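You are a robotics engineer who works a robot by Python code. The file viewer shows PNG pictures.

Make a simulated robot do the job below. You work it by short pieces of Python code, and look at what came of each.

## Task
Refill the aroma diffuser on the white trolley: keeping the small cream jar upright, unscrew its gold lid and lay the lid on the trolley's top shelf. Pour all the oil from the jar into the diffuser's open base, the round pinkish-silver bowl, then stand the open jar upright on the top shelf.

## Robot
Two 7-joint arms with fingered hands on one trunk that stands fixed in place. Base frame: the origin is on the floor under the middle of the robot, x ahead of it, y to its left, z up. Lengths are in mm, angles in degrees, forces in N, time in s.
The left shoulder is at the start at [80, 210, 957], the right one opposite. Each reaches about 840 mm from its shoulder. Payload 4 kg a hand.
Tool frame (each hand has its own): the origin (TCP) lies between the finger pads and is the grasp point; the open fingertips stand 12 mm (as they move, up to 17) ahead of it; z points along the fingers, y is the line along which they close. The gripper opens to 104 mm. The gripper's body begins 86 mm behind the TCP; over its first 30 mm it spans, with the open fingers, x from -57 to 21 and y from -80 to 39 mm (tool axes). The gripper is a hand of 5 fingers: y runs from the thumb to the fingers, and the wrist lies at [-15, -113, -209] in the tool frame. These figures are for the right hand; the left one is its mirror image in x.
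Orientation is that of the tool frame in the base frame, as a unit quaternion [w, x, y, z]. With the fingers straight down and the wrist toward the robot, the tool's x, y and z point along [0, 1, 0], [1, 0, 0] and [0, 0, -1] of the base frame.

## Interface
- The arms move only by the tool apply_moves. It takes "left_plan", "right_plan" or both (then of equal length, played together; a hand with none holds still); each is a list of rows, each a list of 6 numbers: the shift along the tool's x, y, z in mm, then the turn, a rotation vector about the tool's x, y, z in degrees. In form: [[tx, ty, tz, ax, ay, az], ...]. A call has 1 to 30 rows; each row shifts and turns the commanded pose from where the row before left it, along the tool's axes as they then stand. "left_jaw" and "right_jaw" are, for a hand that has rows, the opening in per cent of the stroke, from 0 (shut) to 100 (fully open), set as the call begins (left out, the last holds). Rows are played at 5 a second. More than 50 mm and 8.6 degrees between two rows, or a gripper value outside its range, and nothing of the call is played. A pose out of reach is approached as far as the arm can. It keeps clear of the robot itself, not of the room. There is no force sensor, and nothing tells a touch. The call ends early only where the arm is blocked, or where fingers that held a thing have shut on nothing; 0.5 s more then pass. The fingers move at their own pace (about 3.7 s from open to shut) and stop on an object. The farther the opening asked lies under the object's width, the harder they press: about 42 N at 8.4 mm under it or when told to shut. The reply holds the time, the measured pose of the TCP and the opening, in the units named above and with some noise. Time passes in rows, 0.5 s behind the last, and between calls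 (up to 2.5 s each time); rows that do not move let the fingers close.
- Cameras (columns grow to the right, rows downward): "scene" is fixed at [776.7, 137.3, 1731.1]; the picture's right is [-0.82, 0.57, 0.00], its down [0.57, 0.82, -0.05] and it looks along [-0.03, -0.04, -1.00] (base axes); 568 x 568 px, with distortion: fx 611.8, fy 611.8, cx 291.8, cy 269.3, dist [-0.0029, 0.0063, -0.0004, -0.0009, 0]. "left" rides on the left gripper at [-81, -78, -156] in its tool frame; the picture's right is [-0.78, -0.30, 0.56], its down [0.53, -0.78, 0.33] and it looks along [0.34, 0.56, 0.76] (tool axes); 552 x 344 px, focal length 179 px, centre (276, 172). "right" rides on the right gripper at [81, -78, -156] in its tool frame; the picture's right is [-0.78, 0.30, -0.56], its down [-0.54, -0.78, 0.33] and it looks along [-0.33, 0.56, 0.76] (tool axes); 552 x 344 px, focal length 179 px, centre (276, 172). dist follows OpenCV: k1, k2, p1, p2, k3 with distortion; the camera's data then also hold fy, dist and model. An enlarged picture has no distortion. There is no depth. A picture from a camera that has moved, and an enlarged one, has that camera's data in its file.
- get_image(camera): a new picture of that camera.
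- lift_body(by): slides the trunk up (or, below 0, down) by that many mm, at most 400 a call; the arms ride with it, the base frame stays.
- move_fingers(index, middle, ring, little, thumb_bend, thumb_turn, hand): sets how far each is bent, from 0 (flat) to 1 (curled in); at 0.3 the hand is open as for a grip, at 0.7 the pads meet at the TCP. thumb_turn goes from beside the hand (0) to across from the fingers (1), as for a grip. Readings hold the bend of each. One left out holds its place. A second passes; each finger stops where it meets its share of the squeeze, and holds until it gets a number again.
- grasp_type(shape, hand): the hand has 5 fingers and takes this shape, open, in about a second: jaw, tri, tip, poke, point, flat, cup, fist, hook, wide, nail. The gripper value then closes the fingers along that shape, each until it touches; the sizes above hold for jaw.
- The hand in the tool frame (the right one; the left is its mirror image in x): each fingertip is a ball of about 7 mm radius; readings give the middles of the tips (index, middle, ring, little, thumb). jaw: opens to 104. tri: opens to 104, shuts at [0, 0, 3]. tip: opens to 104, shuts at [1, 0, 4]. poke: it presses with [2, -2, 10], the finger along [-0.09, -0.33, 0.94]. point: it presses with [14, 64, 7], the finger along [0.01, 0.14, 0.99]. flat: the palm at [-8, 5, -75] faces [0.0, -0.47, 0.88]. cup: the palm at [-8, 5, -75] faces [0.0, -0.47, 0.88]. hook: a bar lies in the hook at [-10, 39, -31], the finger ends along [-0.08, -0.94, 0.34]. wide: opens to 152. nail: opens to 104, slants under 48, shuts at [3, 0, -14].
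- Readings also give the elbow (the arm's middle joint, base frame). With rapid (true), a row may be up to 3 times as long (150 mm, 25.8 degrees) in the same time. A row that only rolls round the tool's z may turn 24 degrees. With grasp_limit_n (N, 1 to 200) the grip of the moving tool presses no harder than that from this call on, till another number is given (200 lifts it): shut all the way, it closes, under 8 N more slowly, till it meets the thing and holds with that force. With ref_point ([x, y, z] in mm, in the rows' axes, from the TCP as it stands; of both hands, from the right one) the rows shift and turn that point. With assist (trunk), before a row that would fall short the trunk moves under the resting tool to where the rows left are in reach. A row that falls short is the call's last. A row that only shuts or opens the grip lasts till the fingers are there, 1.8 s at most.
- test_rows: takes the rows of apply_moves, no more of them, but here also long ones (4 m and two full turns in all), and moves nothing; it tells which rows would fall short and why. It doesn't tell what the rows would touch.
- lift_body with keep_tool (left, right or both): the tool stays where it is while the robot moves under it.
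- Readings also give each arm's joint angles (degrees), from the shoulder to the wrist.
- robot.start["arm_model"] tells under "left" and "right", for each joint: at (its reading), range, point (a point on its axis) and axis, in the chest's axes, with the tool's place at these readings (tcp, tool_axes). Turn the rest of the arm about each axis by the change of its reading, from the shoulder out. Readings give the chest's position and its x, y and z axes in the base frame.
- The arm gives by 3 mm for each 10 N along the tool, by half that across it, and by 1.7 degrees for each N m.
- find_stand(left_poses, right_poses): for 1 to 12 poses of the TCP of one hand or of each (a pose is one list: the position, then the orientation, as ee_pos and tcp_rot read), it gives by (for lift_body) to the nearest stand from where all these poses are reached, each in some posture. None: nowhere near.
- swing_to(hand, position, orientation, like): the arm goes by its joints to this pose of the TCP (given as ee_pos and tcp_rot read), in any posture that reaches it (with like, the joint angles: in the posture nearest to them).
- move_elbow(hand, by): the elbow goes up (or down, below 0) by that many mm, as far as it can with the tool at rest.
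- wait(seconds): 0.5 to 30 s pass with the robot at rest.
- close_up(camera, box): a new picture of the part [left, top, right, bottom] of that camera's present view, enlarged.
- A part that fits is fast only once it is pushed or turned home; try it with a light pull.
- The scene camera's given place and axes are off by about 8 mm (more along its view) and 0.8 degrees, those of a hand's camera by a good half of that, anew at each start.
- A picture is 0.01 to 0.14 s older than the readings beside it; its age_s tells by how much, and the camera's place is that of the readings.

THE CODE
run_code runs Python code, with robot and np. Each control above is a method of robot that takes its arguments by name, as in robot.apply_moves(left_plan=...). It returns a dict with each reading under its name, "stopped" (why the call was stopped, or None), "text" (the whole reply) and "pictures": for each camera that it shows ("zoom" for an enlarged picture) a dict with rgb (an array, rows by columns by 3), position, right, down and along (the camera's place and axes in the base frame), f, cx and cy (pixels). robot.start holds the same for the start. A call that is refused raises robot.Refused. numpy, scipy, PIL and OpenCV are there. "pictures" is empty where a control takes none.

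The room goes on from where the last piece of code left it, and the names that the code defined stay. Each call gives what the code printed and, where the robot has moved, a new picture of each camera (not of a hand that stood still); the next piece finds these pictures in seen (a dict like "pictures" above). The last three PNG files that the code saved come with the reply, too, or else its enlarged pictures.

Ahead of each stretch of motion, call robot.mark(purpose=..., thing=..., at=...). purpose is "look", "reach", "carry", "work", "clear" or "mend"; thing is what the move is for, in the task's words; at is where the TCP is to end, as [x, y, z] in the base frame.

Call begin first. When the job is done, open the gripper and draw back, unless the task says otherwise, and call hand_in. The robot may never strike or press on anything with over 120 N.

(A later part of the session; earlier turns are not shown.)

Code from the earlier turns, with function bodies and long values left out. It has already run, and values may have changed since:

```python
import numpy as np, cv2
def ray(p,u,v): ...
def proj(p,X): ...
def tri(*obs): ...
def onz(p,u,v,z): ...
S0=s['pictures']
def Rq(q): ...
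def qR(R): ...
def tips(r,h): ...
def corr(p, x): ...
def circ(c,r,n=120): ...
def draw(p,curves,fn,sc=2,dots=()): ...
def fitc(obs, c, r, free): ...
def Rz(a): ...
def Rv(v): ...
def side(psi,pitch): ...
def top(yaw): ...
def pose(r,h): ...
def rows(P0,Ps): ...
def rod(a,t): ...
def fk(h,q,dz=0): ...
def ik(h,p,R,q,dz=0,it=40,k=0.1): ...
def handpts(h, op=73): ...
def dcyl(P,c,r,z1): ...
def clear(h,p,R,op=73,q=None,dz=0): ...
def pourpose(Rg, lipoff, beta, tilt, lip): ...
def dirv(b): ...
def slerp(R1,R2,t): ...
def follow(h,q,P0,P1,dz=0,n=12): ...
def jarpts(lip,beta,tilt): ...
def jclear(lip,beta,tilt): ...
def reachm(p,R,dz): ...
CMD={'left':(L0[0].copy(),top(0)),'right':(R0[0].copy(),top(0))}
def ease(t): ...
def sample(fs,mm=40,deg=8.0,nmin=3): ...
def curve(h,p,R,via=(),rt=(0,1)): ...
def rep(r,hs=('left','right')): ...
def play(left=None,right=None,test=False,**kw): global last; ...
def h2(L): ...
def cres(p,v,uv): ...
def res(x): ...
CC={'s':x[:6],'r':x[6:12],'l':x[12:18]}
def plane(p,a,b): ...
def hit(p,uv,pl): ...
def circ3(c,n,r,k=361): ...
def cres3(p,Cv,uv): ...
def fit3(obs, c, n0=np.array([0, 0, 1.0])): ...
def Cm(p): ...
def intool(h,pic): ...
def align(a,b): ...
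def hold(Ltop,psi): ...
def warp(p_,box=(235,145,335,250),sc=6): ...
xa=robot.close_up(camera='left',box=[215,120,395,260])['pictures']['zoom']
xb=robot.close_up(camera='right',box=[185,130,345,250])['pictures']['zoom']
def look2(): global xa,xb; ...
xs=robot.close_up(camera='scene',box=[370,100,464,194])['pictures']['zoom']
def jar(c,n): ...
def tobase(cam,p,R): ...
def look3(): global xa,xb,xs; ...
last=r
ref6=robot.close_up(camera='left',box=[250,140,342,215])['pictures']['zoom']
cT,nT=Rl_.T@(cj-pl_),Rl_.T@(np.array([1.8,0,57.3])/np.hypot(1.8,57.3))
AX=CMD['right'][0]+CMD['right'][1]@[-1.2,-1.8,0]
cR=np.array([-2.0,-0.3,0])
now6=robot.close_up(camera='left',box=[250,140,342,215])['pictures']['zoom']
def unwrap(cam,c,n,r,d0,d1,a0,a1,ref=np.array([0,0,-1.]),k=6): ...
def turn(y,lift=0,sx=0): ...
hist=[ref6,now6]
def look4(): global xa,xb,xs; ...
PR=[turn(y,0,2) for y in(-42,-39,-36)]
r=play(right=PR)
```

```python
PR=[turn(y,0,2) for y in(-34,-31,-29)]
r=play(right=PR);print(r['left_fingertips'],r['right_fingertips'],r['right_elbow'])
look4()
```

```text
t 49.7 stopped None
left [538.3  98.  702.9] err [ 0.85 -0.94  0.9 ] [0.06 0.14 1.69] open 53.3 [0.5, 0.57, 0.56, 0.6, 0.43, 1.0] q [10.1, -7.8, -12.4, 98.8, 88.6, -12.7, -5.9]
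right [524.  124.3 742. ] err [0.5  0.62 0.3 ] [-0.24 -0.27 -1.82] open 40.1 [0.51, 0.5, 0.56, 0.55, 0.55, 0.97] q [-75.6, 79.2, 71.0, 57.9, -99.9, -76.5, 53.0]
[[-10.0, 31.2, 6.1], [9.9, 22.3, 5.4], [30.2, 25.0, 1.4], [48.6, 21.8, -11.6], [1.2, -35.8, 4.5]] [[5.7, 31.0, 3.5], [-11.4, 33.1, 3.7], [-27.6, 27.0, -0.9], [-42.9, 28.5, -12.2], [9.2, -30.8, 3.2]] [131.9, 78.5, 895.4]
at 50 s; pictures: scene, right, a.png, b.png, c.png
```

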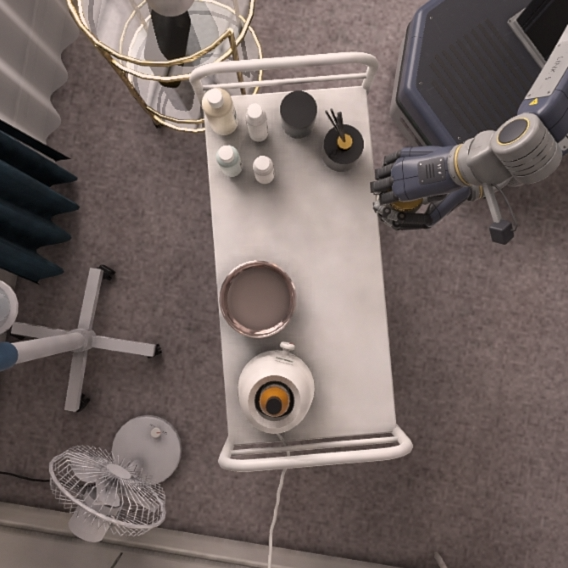

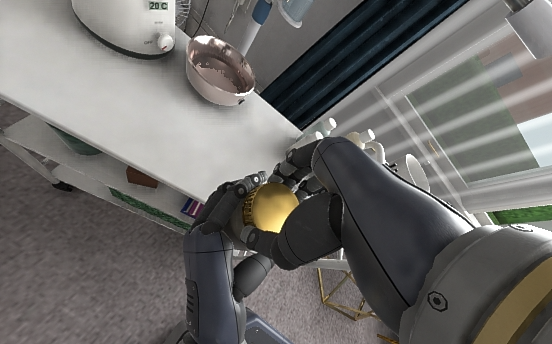

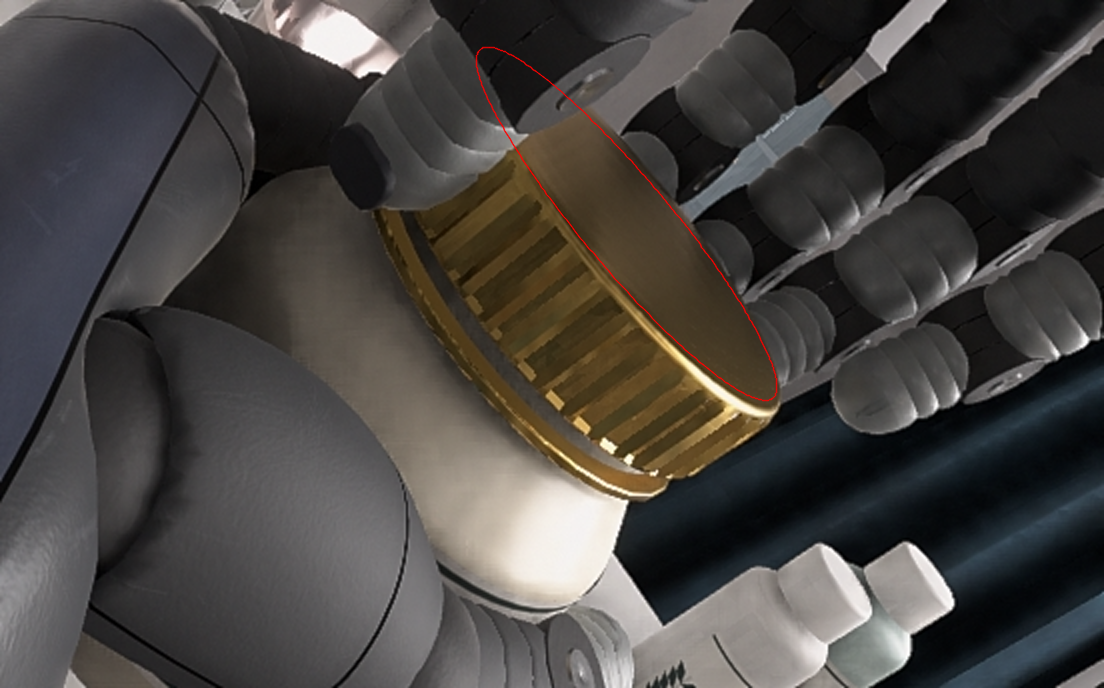

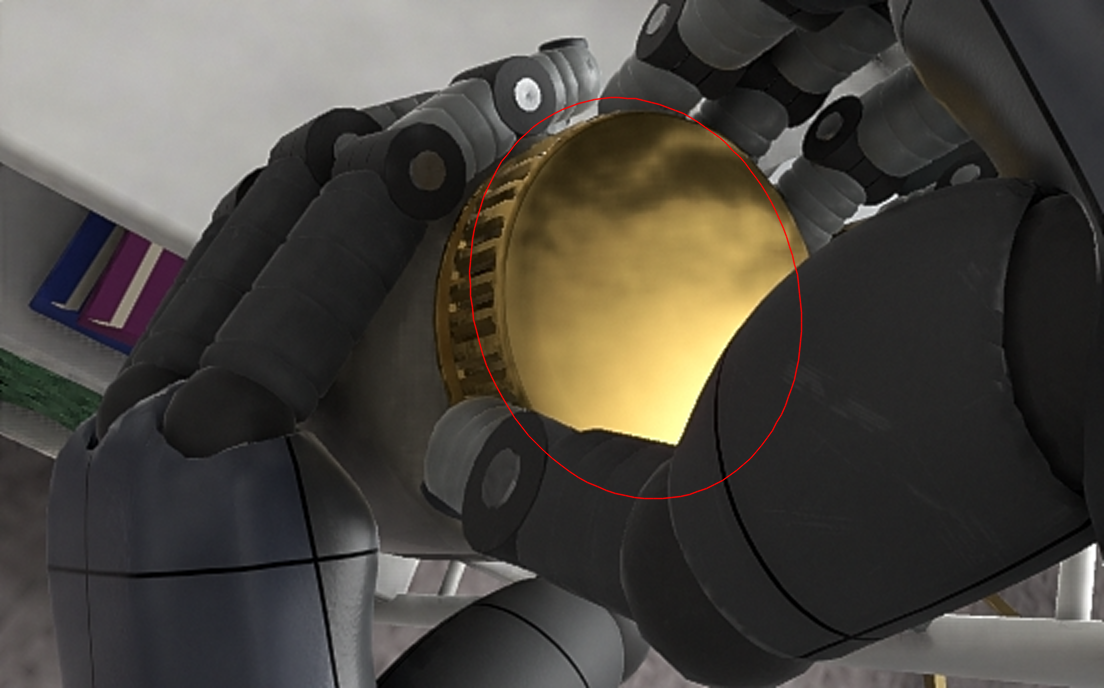

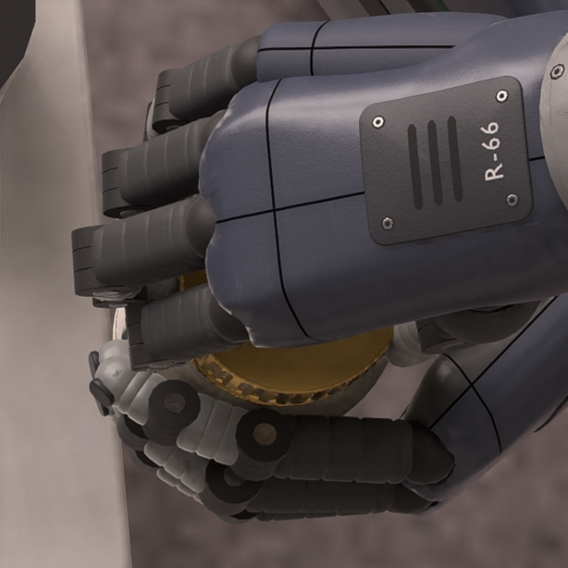

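```python
PR=[turn(y,0,2) for y in(-26,-22,-18,-14,-10)]
r=play(right=PR);print(r['left_fingertips'],r['right_fingertips'],r['right_elbow'])
look4()
```

```text
t 51.2 stopped None
left [538.7  93.1 701.8] err [ 1.25 -5.84 -0.2 ] [ 0.58  0.46 -0.42] open 53.8 [0.49, 0.57, 0.56, 0.6, 0.43, 1.0] q [10.0, -7.3, -12.1, 98.5, 86.2, -15.0, -3.7]
right [521.4 127.3 741.8] err [-0.89  3.09  0.1 ] [ 0.1  -0.66  0.51] open 38.8 [0.55, 0.48, 0.49, 0.55, 0.58, 1.0] q [-80.2, 79.4, 75.8, 69.8, -89.9, -64.6, 24.8]
[[-10.0, 31.2, 6.1], [9.9, 22.3, 5.4], [30.3, 23.6, 1.5], [48.6, 21.8, -11.6], [1.2, -35.8, 4.5]] [[8.3, 27.1, 3.6], [-8.3, 34.9, 3.5], [-25.0, 35.0, 0.3], [-42.9, 28.5, -12.2], [-10.9, -31.6, 2.3]] [109.1, 83.6, 894.7]
at 51 s; pictures: scene, right, left, a.png, b.png, c.png
```

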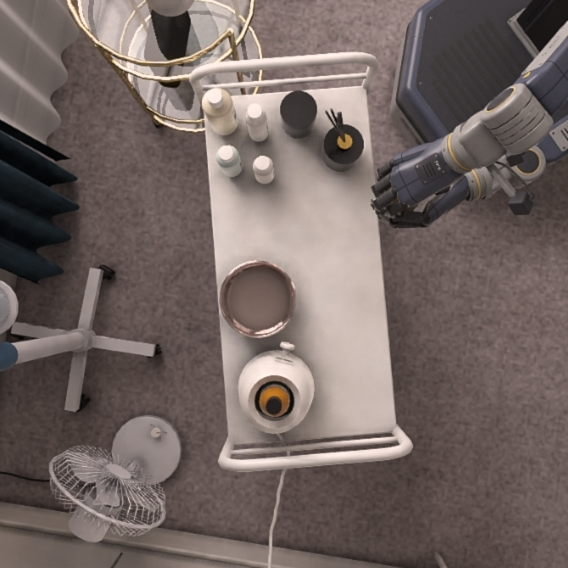

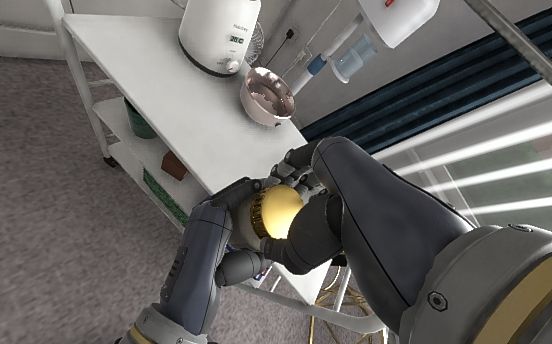

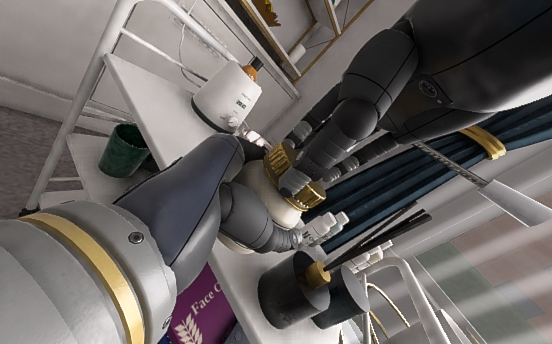

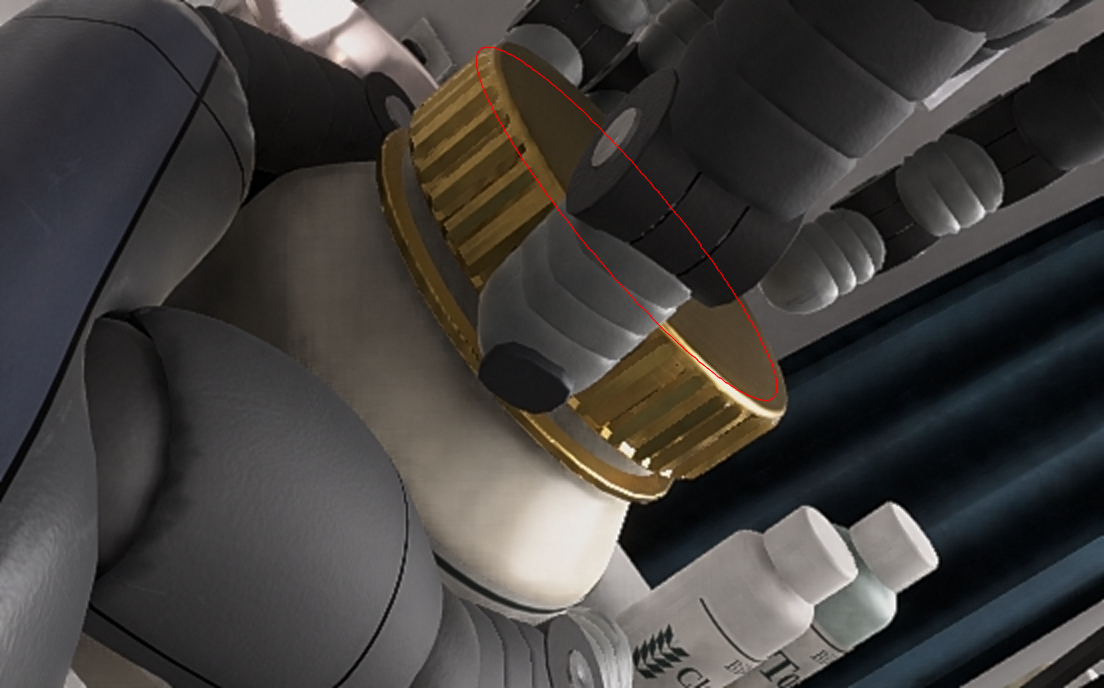

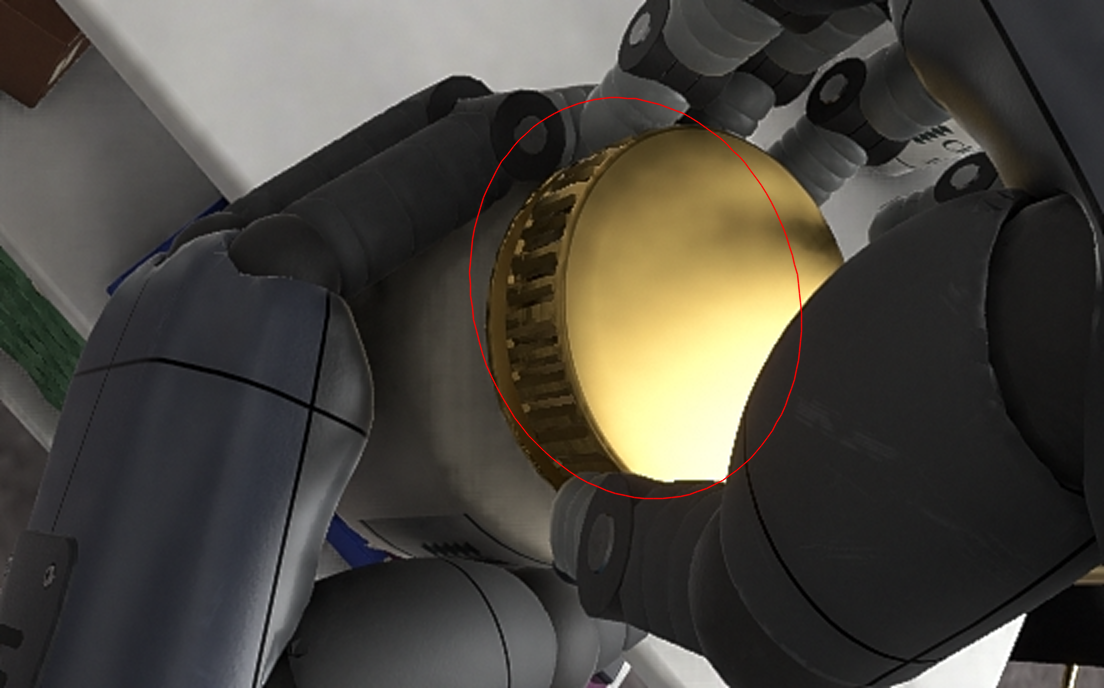

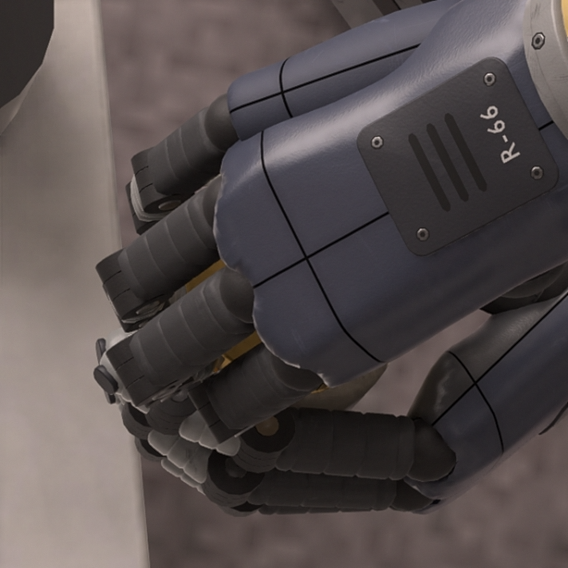

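```python
PR=[turn(y,0.7,3) for y in(-9,-7,-3,2,8,14,20)]
r=play(right=PR,grasp_limit_n=18);print(r['left_fingertips'],r['right_fingertips'],r['right_elbow'])
look4()
```

```text
t 53.0 stopped None
left [539.1  94.7 702.6] err [ 1.65 -4.24  0.6 ] [ 0.06  0.33 -0.  ] open 53.7 [0.49, 0.57, 0.56, 0.6, 0.43, 1.0] q [10.3, -7.2, -11.7, 98.2, 88.2, -15.4, -5.1]
right [518.7 126.  743.5] err [-1.17  0.87  1.1 ] [-0.17 -0.44  0.36] open 46.5 [0.52, 0.5, 0.53, 0.55, 0.55, 0.99] q [-79.3, 83.0, 82.6, 79.1, -68.6, -60.5, -22.1]
[[-10.0, 31.2, 6.1], [9.9, 22.3, 5.4], [29.9, 25.7, 1.9], [48.6, 21.8, -11.6], [1.2, -35.8, 4.5]] [[5.8, 30.4, 3.8], [-9.8, 34.4, 4.1], [-25.8, 29.4, 0.4], [-42.9, 28.5, -12.2], [2.8, -32.6, 3.0]] [118.1, 88.3, 919.2]
at 53 s; pictures: scene, right, left, a.png, b.png, c.png
```

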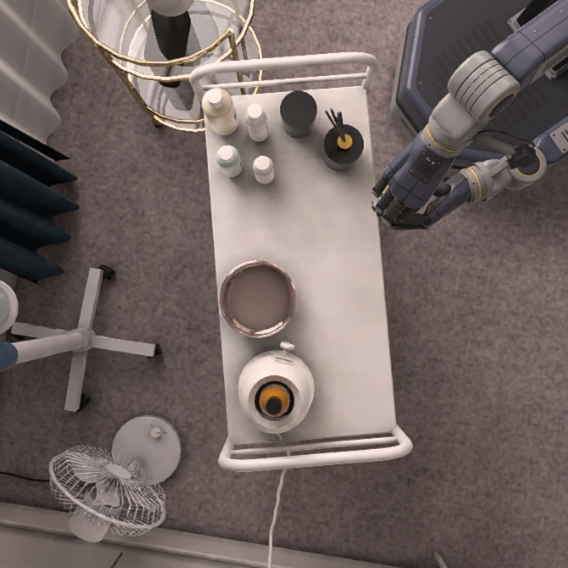

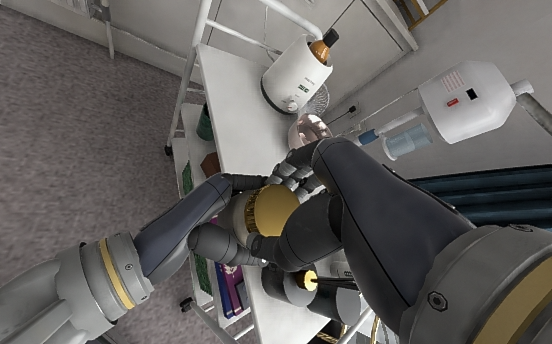

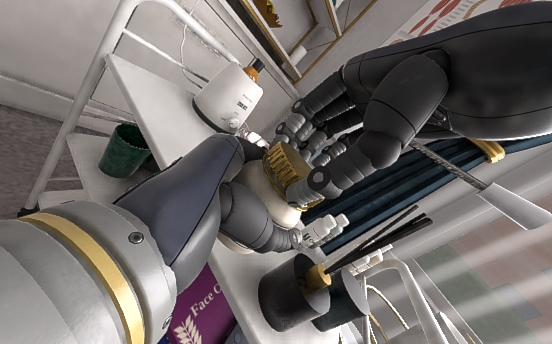

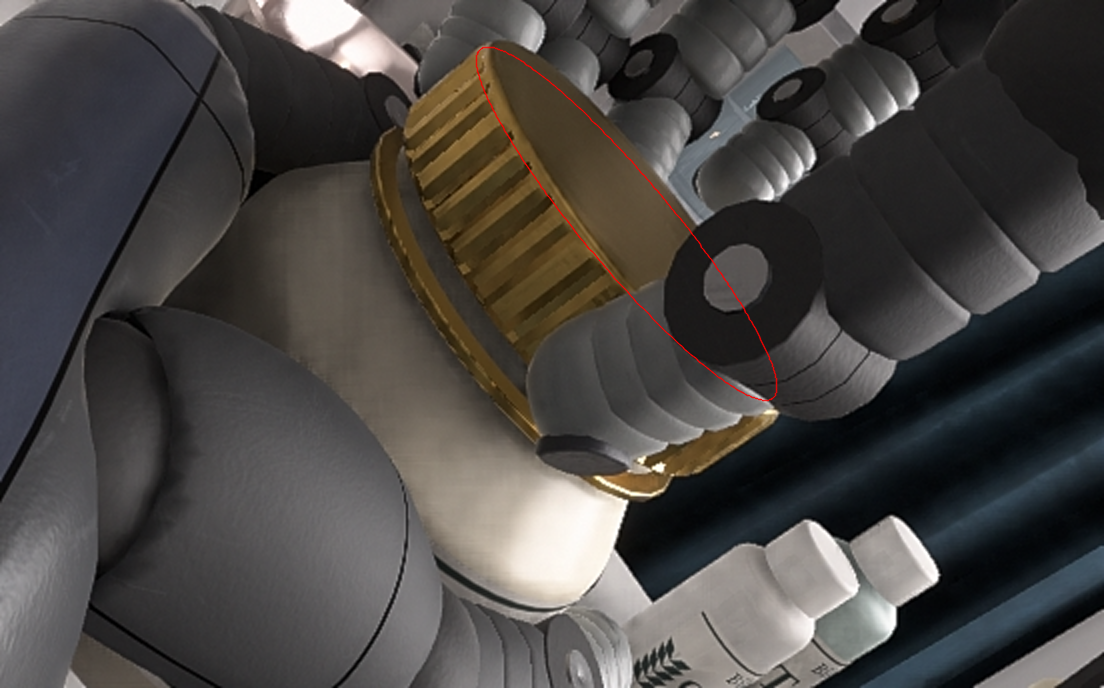

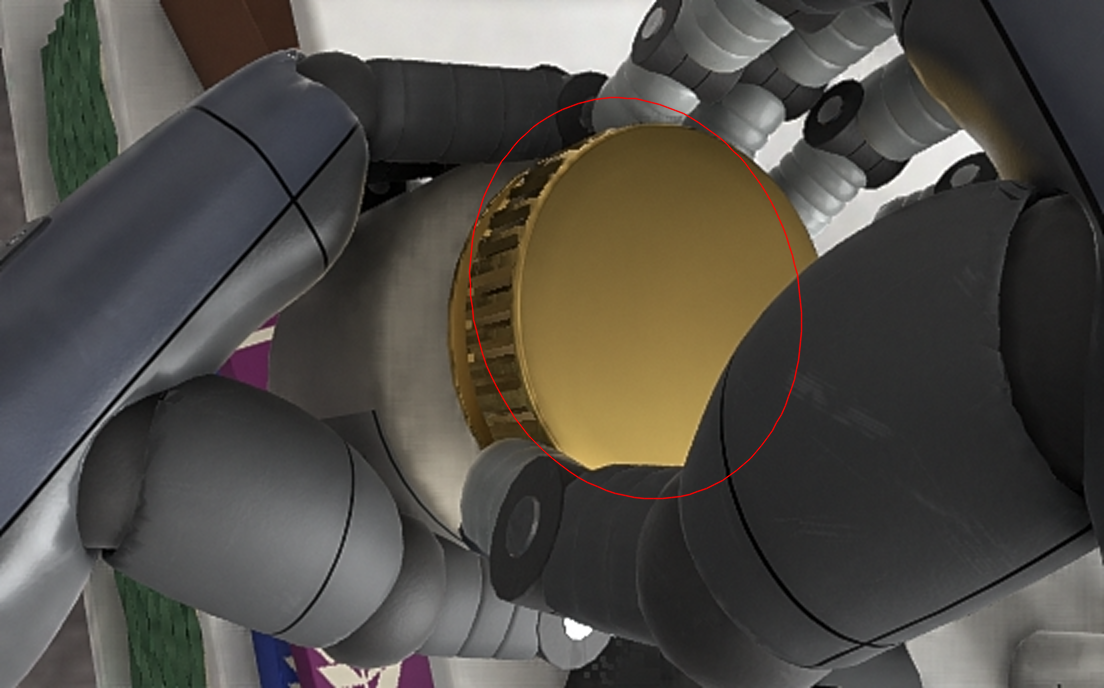

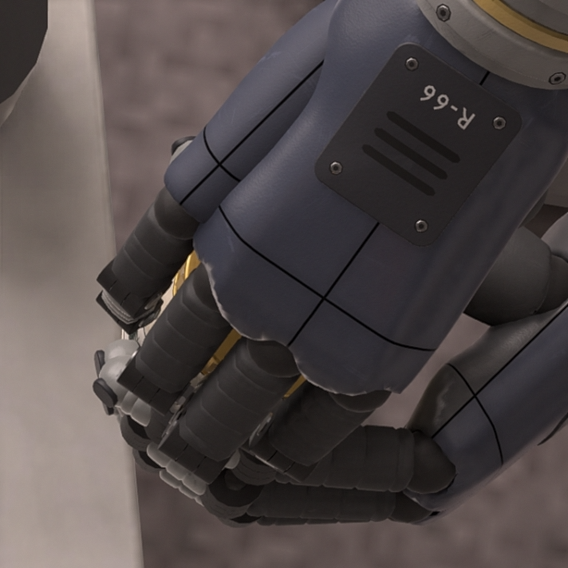

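```python
ys=[24,31]+list(np.arange(39,124,8.))+[125,130]
PR=[turn(y,0.7+(y-20)/90,min(5.3,3+(y-20)/8)) for y in ys]
if play(right=PR,test=True):
    r=play(right=PR);print(r['left_fingertips'],r['right_fingertips'],r['right_elbow'])
    look4()
```

```text
15 ['every row is in reach']
t 56.6 stopped None
left [539.1  99.2 703.4] err [1.65 0.26 1.4 ] [-0.56  0.55  0.03] open 53.7 [0.49, 0.57, 0.56, 0.6, 0.44, 1.0] q [10.6, -7.2, -11.3, 98.3, 88.5, -15.9, -4.8]
right [513.6 114.3 744.7] err [-1.91 -1.56  1.08] [-0.15  0.07  0.24] open 47.4 [0.52, 0.49, 0.53, 0.55, 0.55, 1.0] q [-39.3, 88.2, 83.4, 27.7, -49.5, -107.8, -112.6]
[[-8.6, 32.1, 6.5], [9.9, 22.3, 5.4], [29.9, 25.7, 1.9], [49.8, 20.7, -11.5], [1.8, -34.6, 4.4]] [[5.8, 30.4, 3.8], [-9.8, 34.4, 4.1], [-25.6, 30.7, 0.4], [-42.9, 28.5, -12.2], [-0.4, -32.9, 3.5]] [297.2, -5.6, 944.5]
at 57 s; pictures: scene, right, left, a.png, b.png, c.png
```

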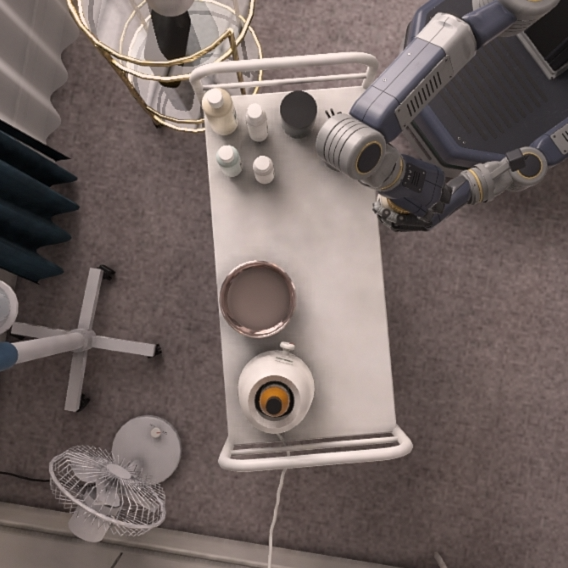

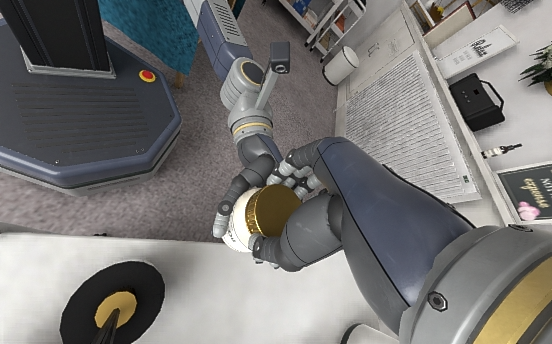

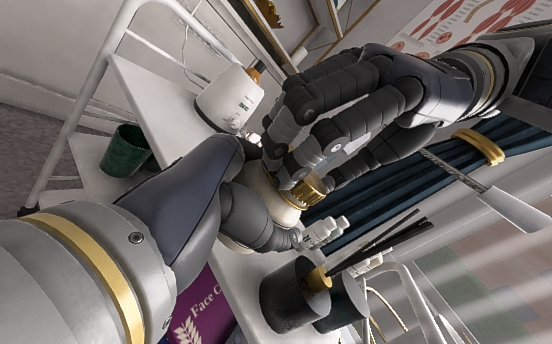

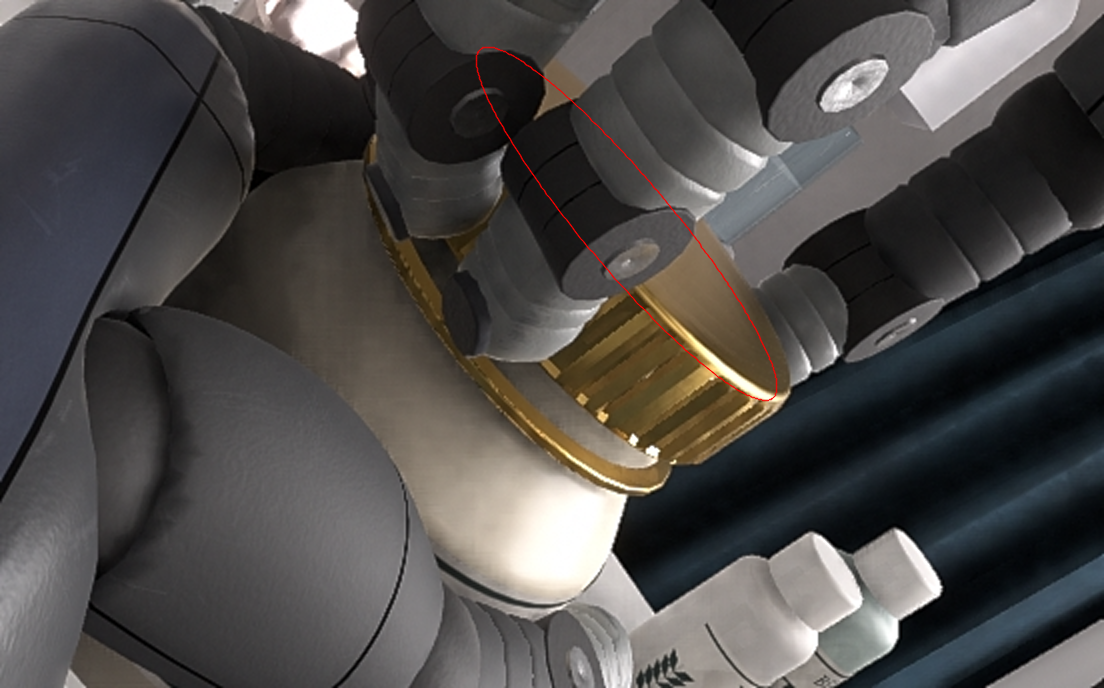

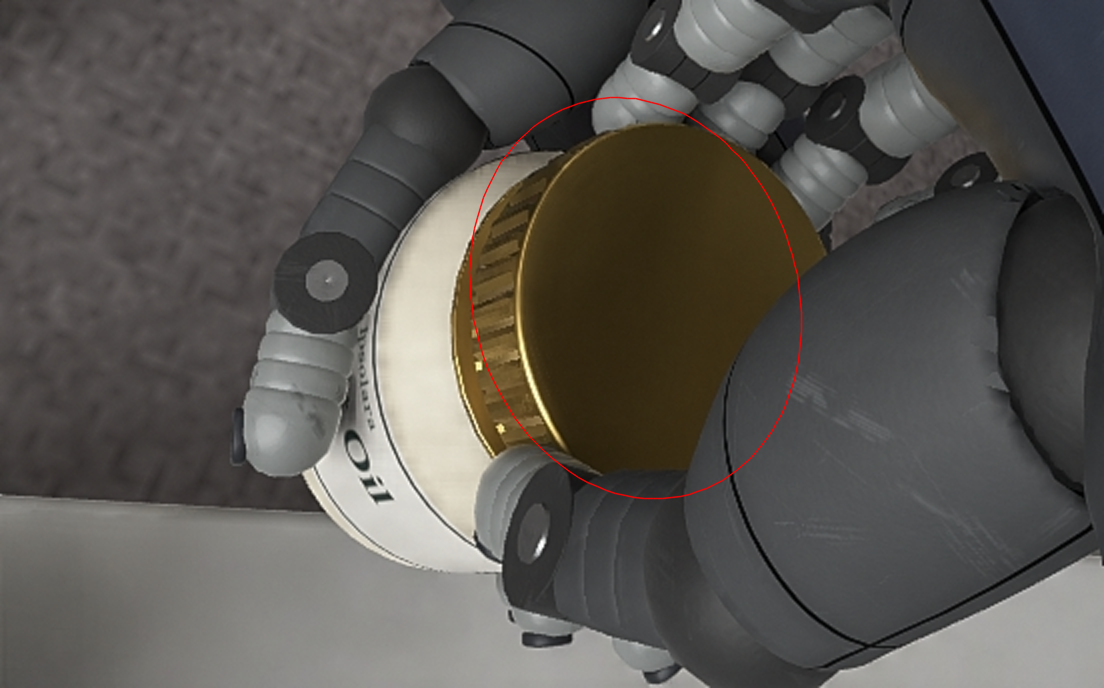

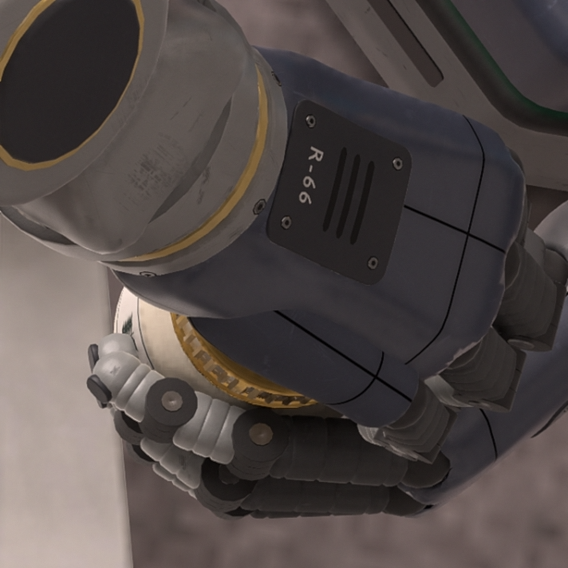

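```python
ys=[130,130,130,130,127,119]+list(np.linspace(106,-44,11))+[-53,-58]
PR=[turn(130,1.9,sx) for sx in(5.3,5.3,5,4)]+[turn(127,1.9,3)]+[turn(y,1.9,3) for y in ys[5:]]
print(np.array(rows(CMD['right'],PR)).round(1)[8])
if play(right=PR,test=True):
    r=play(right=PR,right_jaw=68);print(r['left_fingertips'],r['right_fingertips'],r['right_elbow'])
    look4()
```

```text
[-0.2  1.3  0.   0.   0.  15. ]
19 ['every row is in reach']
t 61.7 stopped None
left [536.9  97.8 702.7] err [-0.55 -1.14  0.7 ] [-0.23  0.12 -0.16] open 53.7 [0.49, 0.57, 0.56, 0.6, 0.44, 1.0] q [10.5, -7.3, -11.5, 98.4, 89.4, -15.7, -6.2]
right [524.2 122.1 745.4] err [-1.5  -0.62  1.8 ] [-0.31  0.27 -0.09] open 72.6 [0.42, 0.42, 0.43, 0.44, 0.42, 0.99] q [-64.8, 83.3, 68.5, 34.9, -105.7, -95.6, 86.4]
[[-10.1, 31.7, 5.9], [9.9, 22.3, 5.4], [29.9, 25.7, 1.9], [48.5, 21.2, -12.3], [2.1, -35.9, 4.9]] [[6.6, 42.9, 4.0], [-11.0, 42.4, 4.1], [-26.8, 43.3, 0.3], [-43.0, 44.3, -12.4], [-0.8, -43.1, 3.6]] [189.9, 65.9, 913.4]
at 62 s; pictures: scene, right, a.png, b.png, c.png
```

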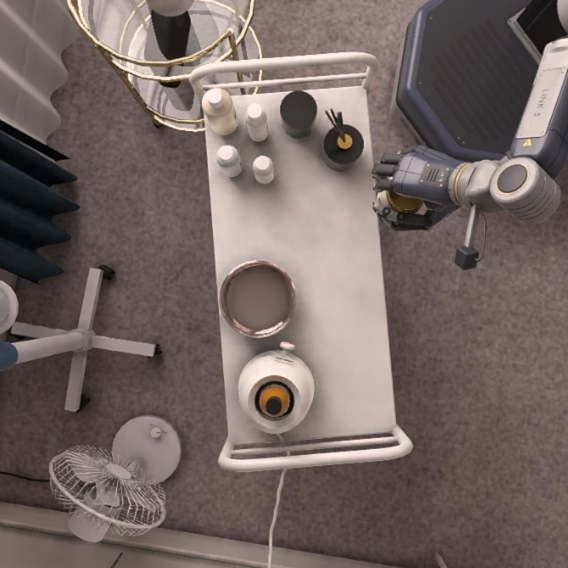

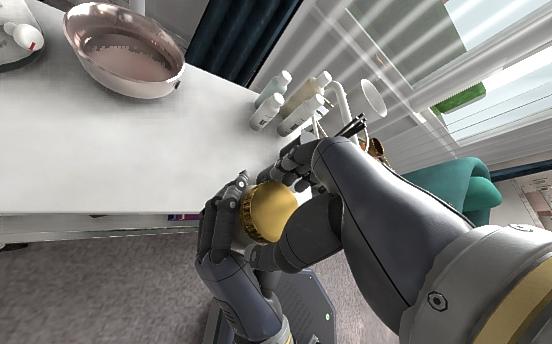

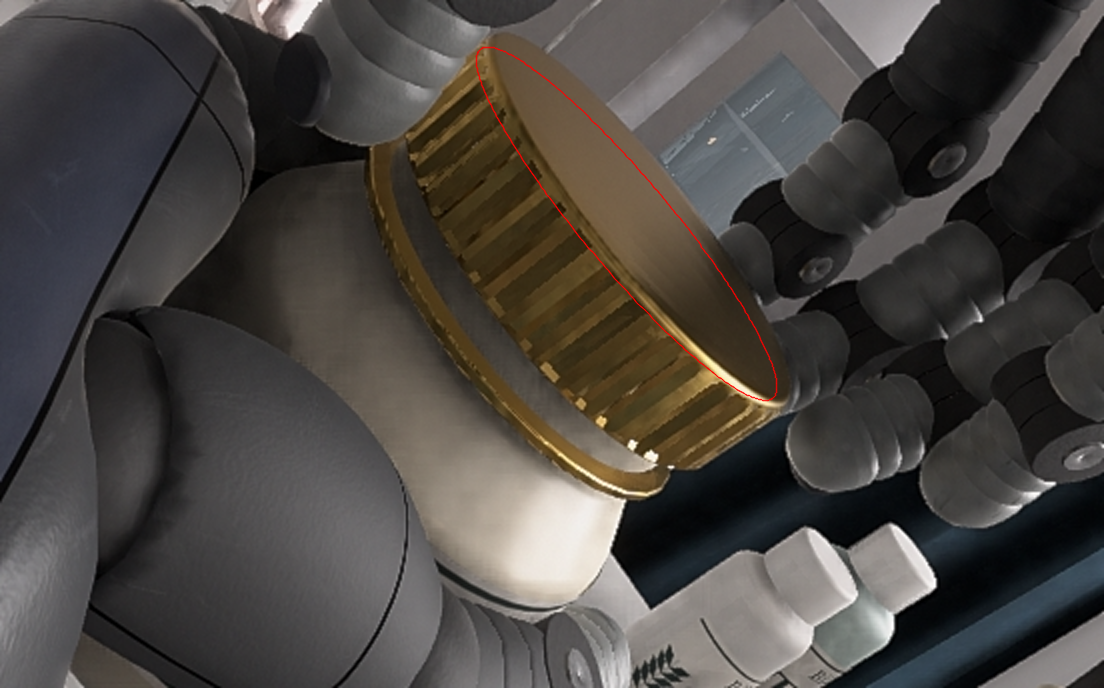

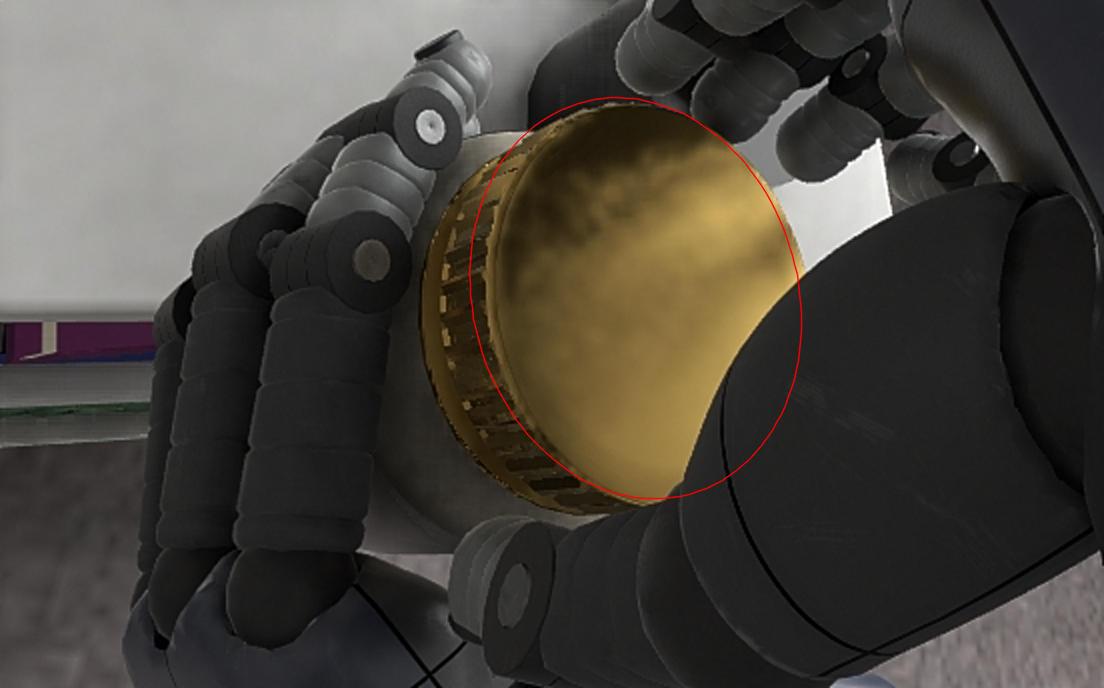

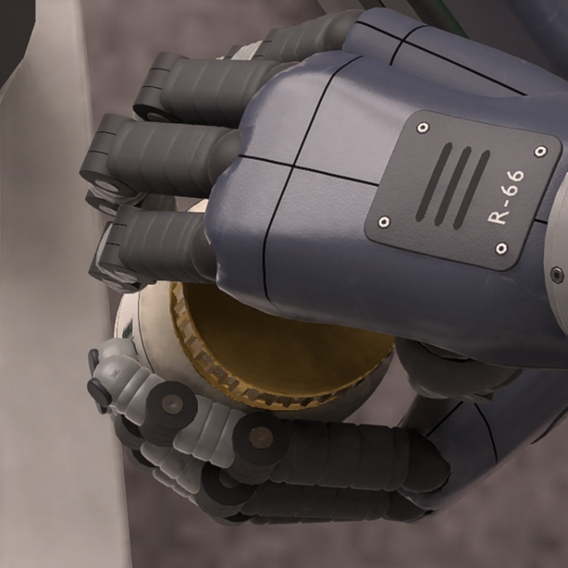

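```python
ys=[-58]*5+[-56,-51]+list(np.arange(-43,38,8.))+[43,47]
PR=[turn(y,1.9+(y+58)/45,3) for y in ys]
robot.mark(purpose='work',thing='gold lid',at=PR[-1][0].tolist())
if play(right=PR,test=True):
    r=play(right=PR,right_jaw=35,grasp_limit_n=16);print(r['left_fingertips'],r['right_fingertips'],r['right_elbow'])
    look4()
```

```text
20 ['every row is in reach']
t 66.7 stopped None
left [537.2  97.7 702.4] err [-0.25 -1.24  0.4 ] [-0.23  0.12 -0.16] open 53.7 [0.49, 0.57, 0.56, 0.6, 0.44, 1.0] q [10.5, -7.3, -11.5, 98.4, 88.7, -15.7, -5.5]
right [517.3 123.4 748.9] err [-0.55 -0.55  2.97] [-0.06  0.15  0.18] open 50.2 [0.51, 0.49, 0.54, 0.55, 0.53, 1.0] q [-72.0, 88.5, 87.7, 78.0, -57.5, -70.5, -58.1]
[[-10.1, 31.7, 5.9], [9.9, 22.3, 5.4], [29.9, 25.7, 1.9], [48.5, 21.2, -12.3], [2.1, -35.9, 4.9]] [[7.3, 31.6, 3.7], [-11.9, 33.7, 4.4], [-26.6, 28.1, 0.1], [-41.9, 29.0, -12.0], [-1.0, -34.9, 3.4]] [156.6, 81.9, 950.2]
at 67 s; pictures: scene, right, a.png, b.png, c.png
```

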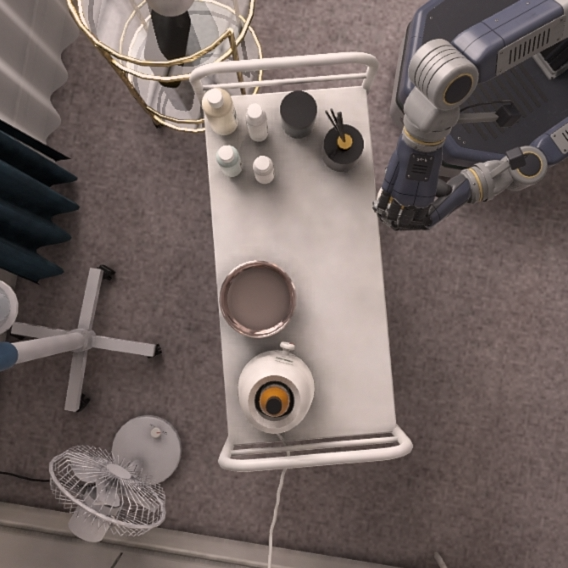

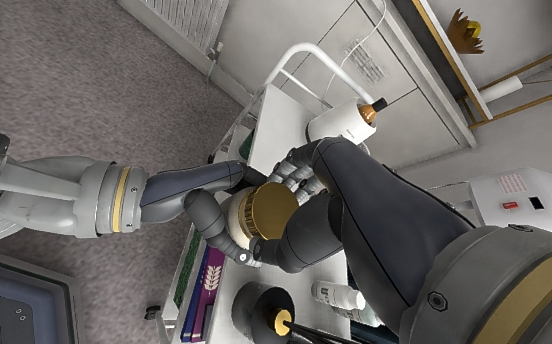

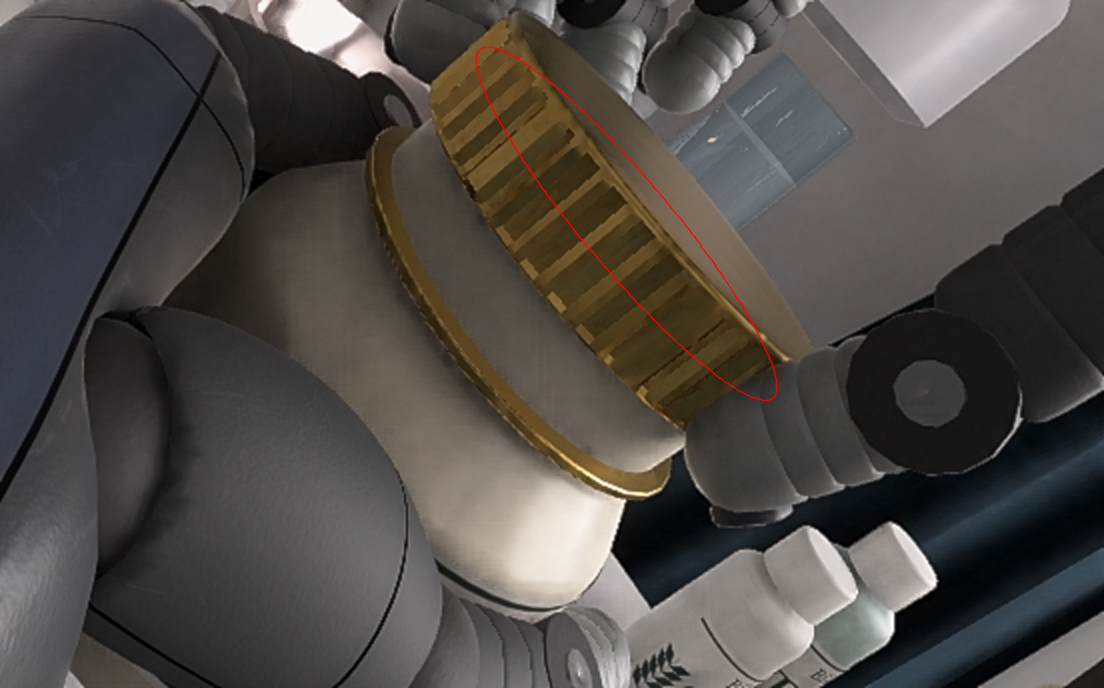

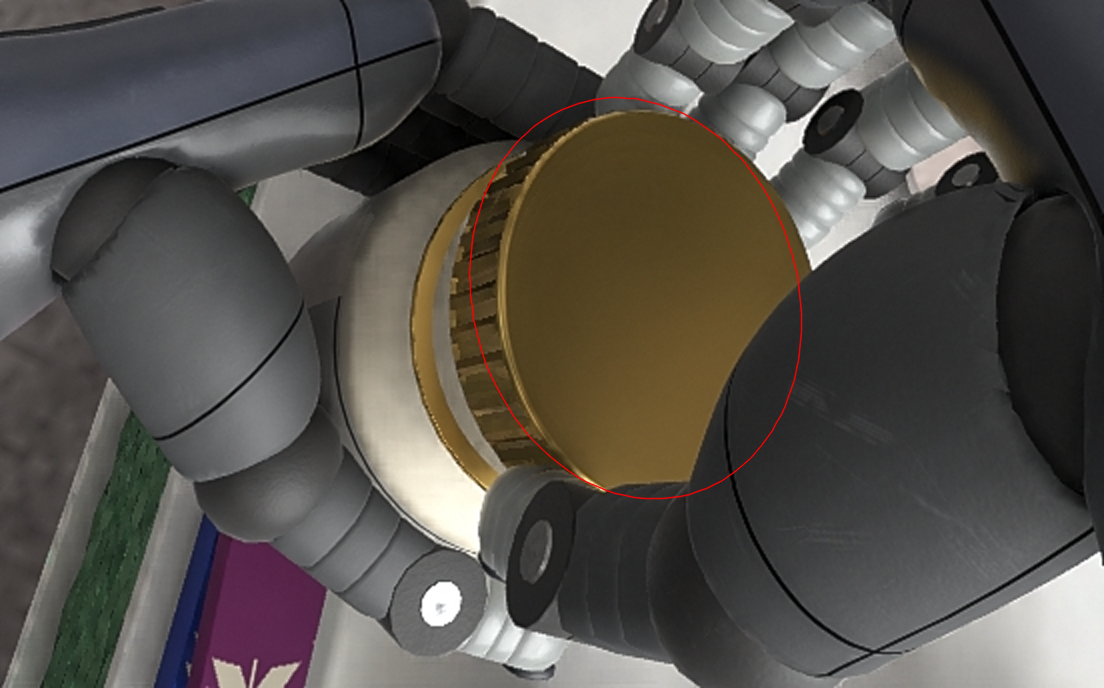

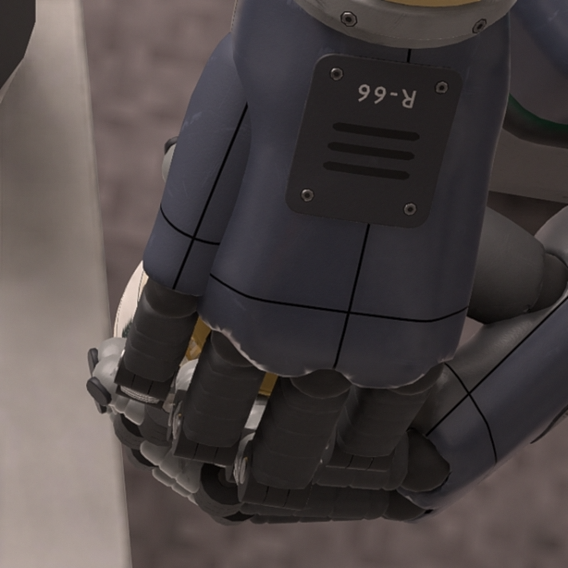

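```python
p,R=CMD['right']
PR=[(p+[0,0,d],R) for d in(2,5,8)]
robot.mark(purpose='work',thing='gold lid',at=PR[-1][0].tolist())
r=play(right=PR);print(r['left_fingertips'],r['right_fingertips'],r['right_elbow'])
look4()
```

```text
t 67.6 stopped None
left [537.   97.9 702.7] err [-0.45 -1.04  0.7 ] [-0.23  0.12 -0.16] open 53.7 [0.49, 0.57, 0.56, 0.6, 0.44, 1.0] q [10.5, -7.3, -11.5, 98.5, 88.9, -15.8, -5.6]
right [518.5 124.2 756.6] err [0.65 0.25 2.67] [-0.11  0.04 -0.07] open 50.2 [0.51, 0.49, 0.55, 0.55, 0.53, 1.0] q [-72.0, 89.2, 86.9, 78.1, -58.1, -71.2, -57.5]
[[-10.1, 31.7, 5.9], [9.9, 22.3, 5.4], [29.9, 25.7, 1.9], [48.5, 21.2, -12.3], [3.1, -36.0, 3.3]] [[7.3, 31.6, 3.7], [-11.9, 33.7, 4.4], [-26.6, 28.1, 0.1], [-41.9, 29.0, -12.0], [-0.1, -35.3, 2.7]] [153.6, 80.2, 954.3]
at 68 s; pictures: scene, right, a.png, b.png, c.png
```

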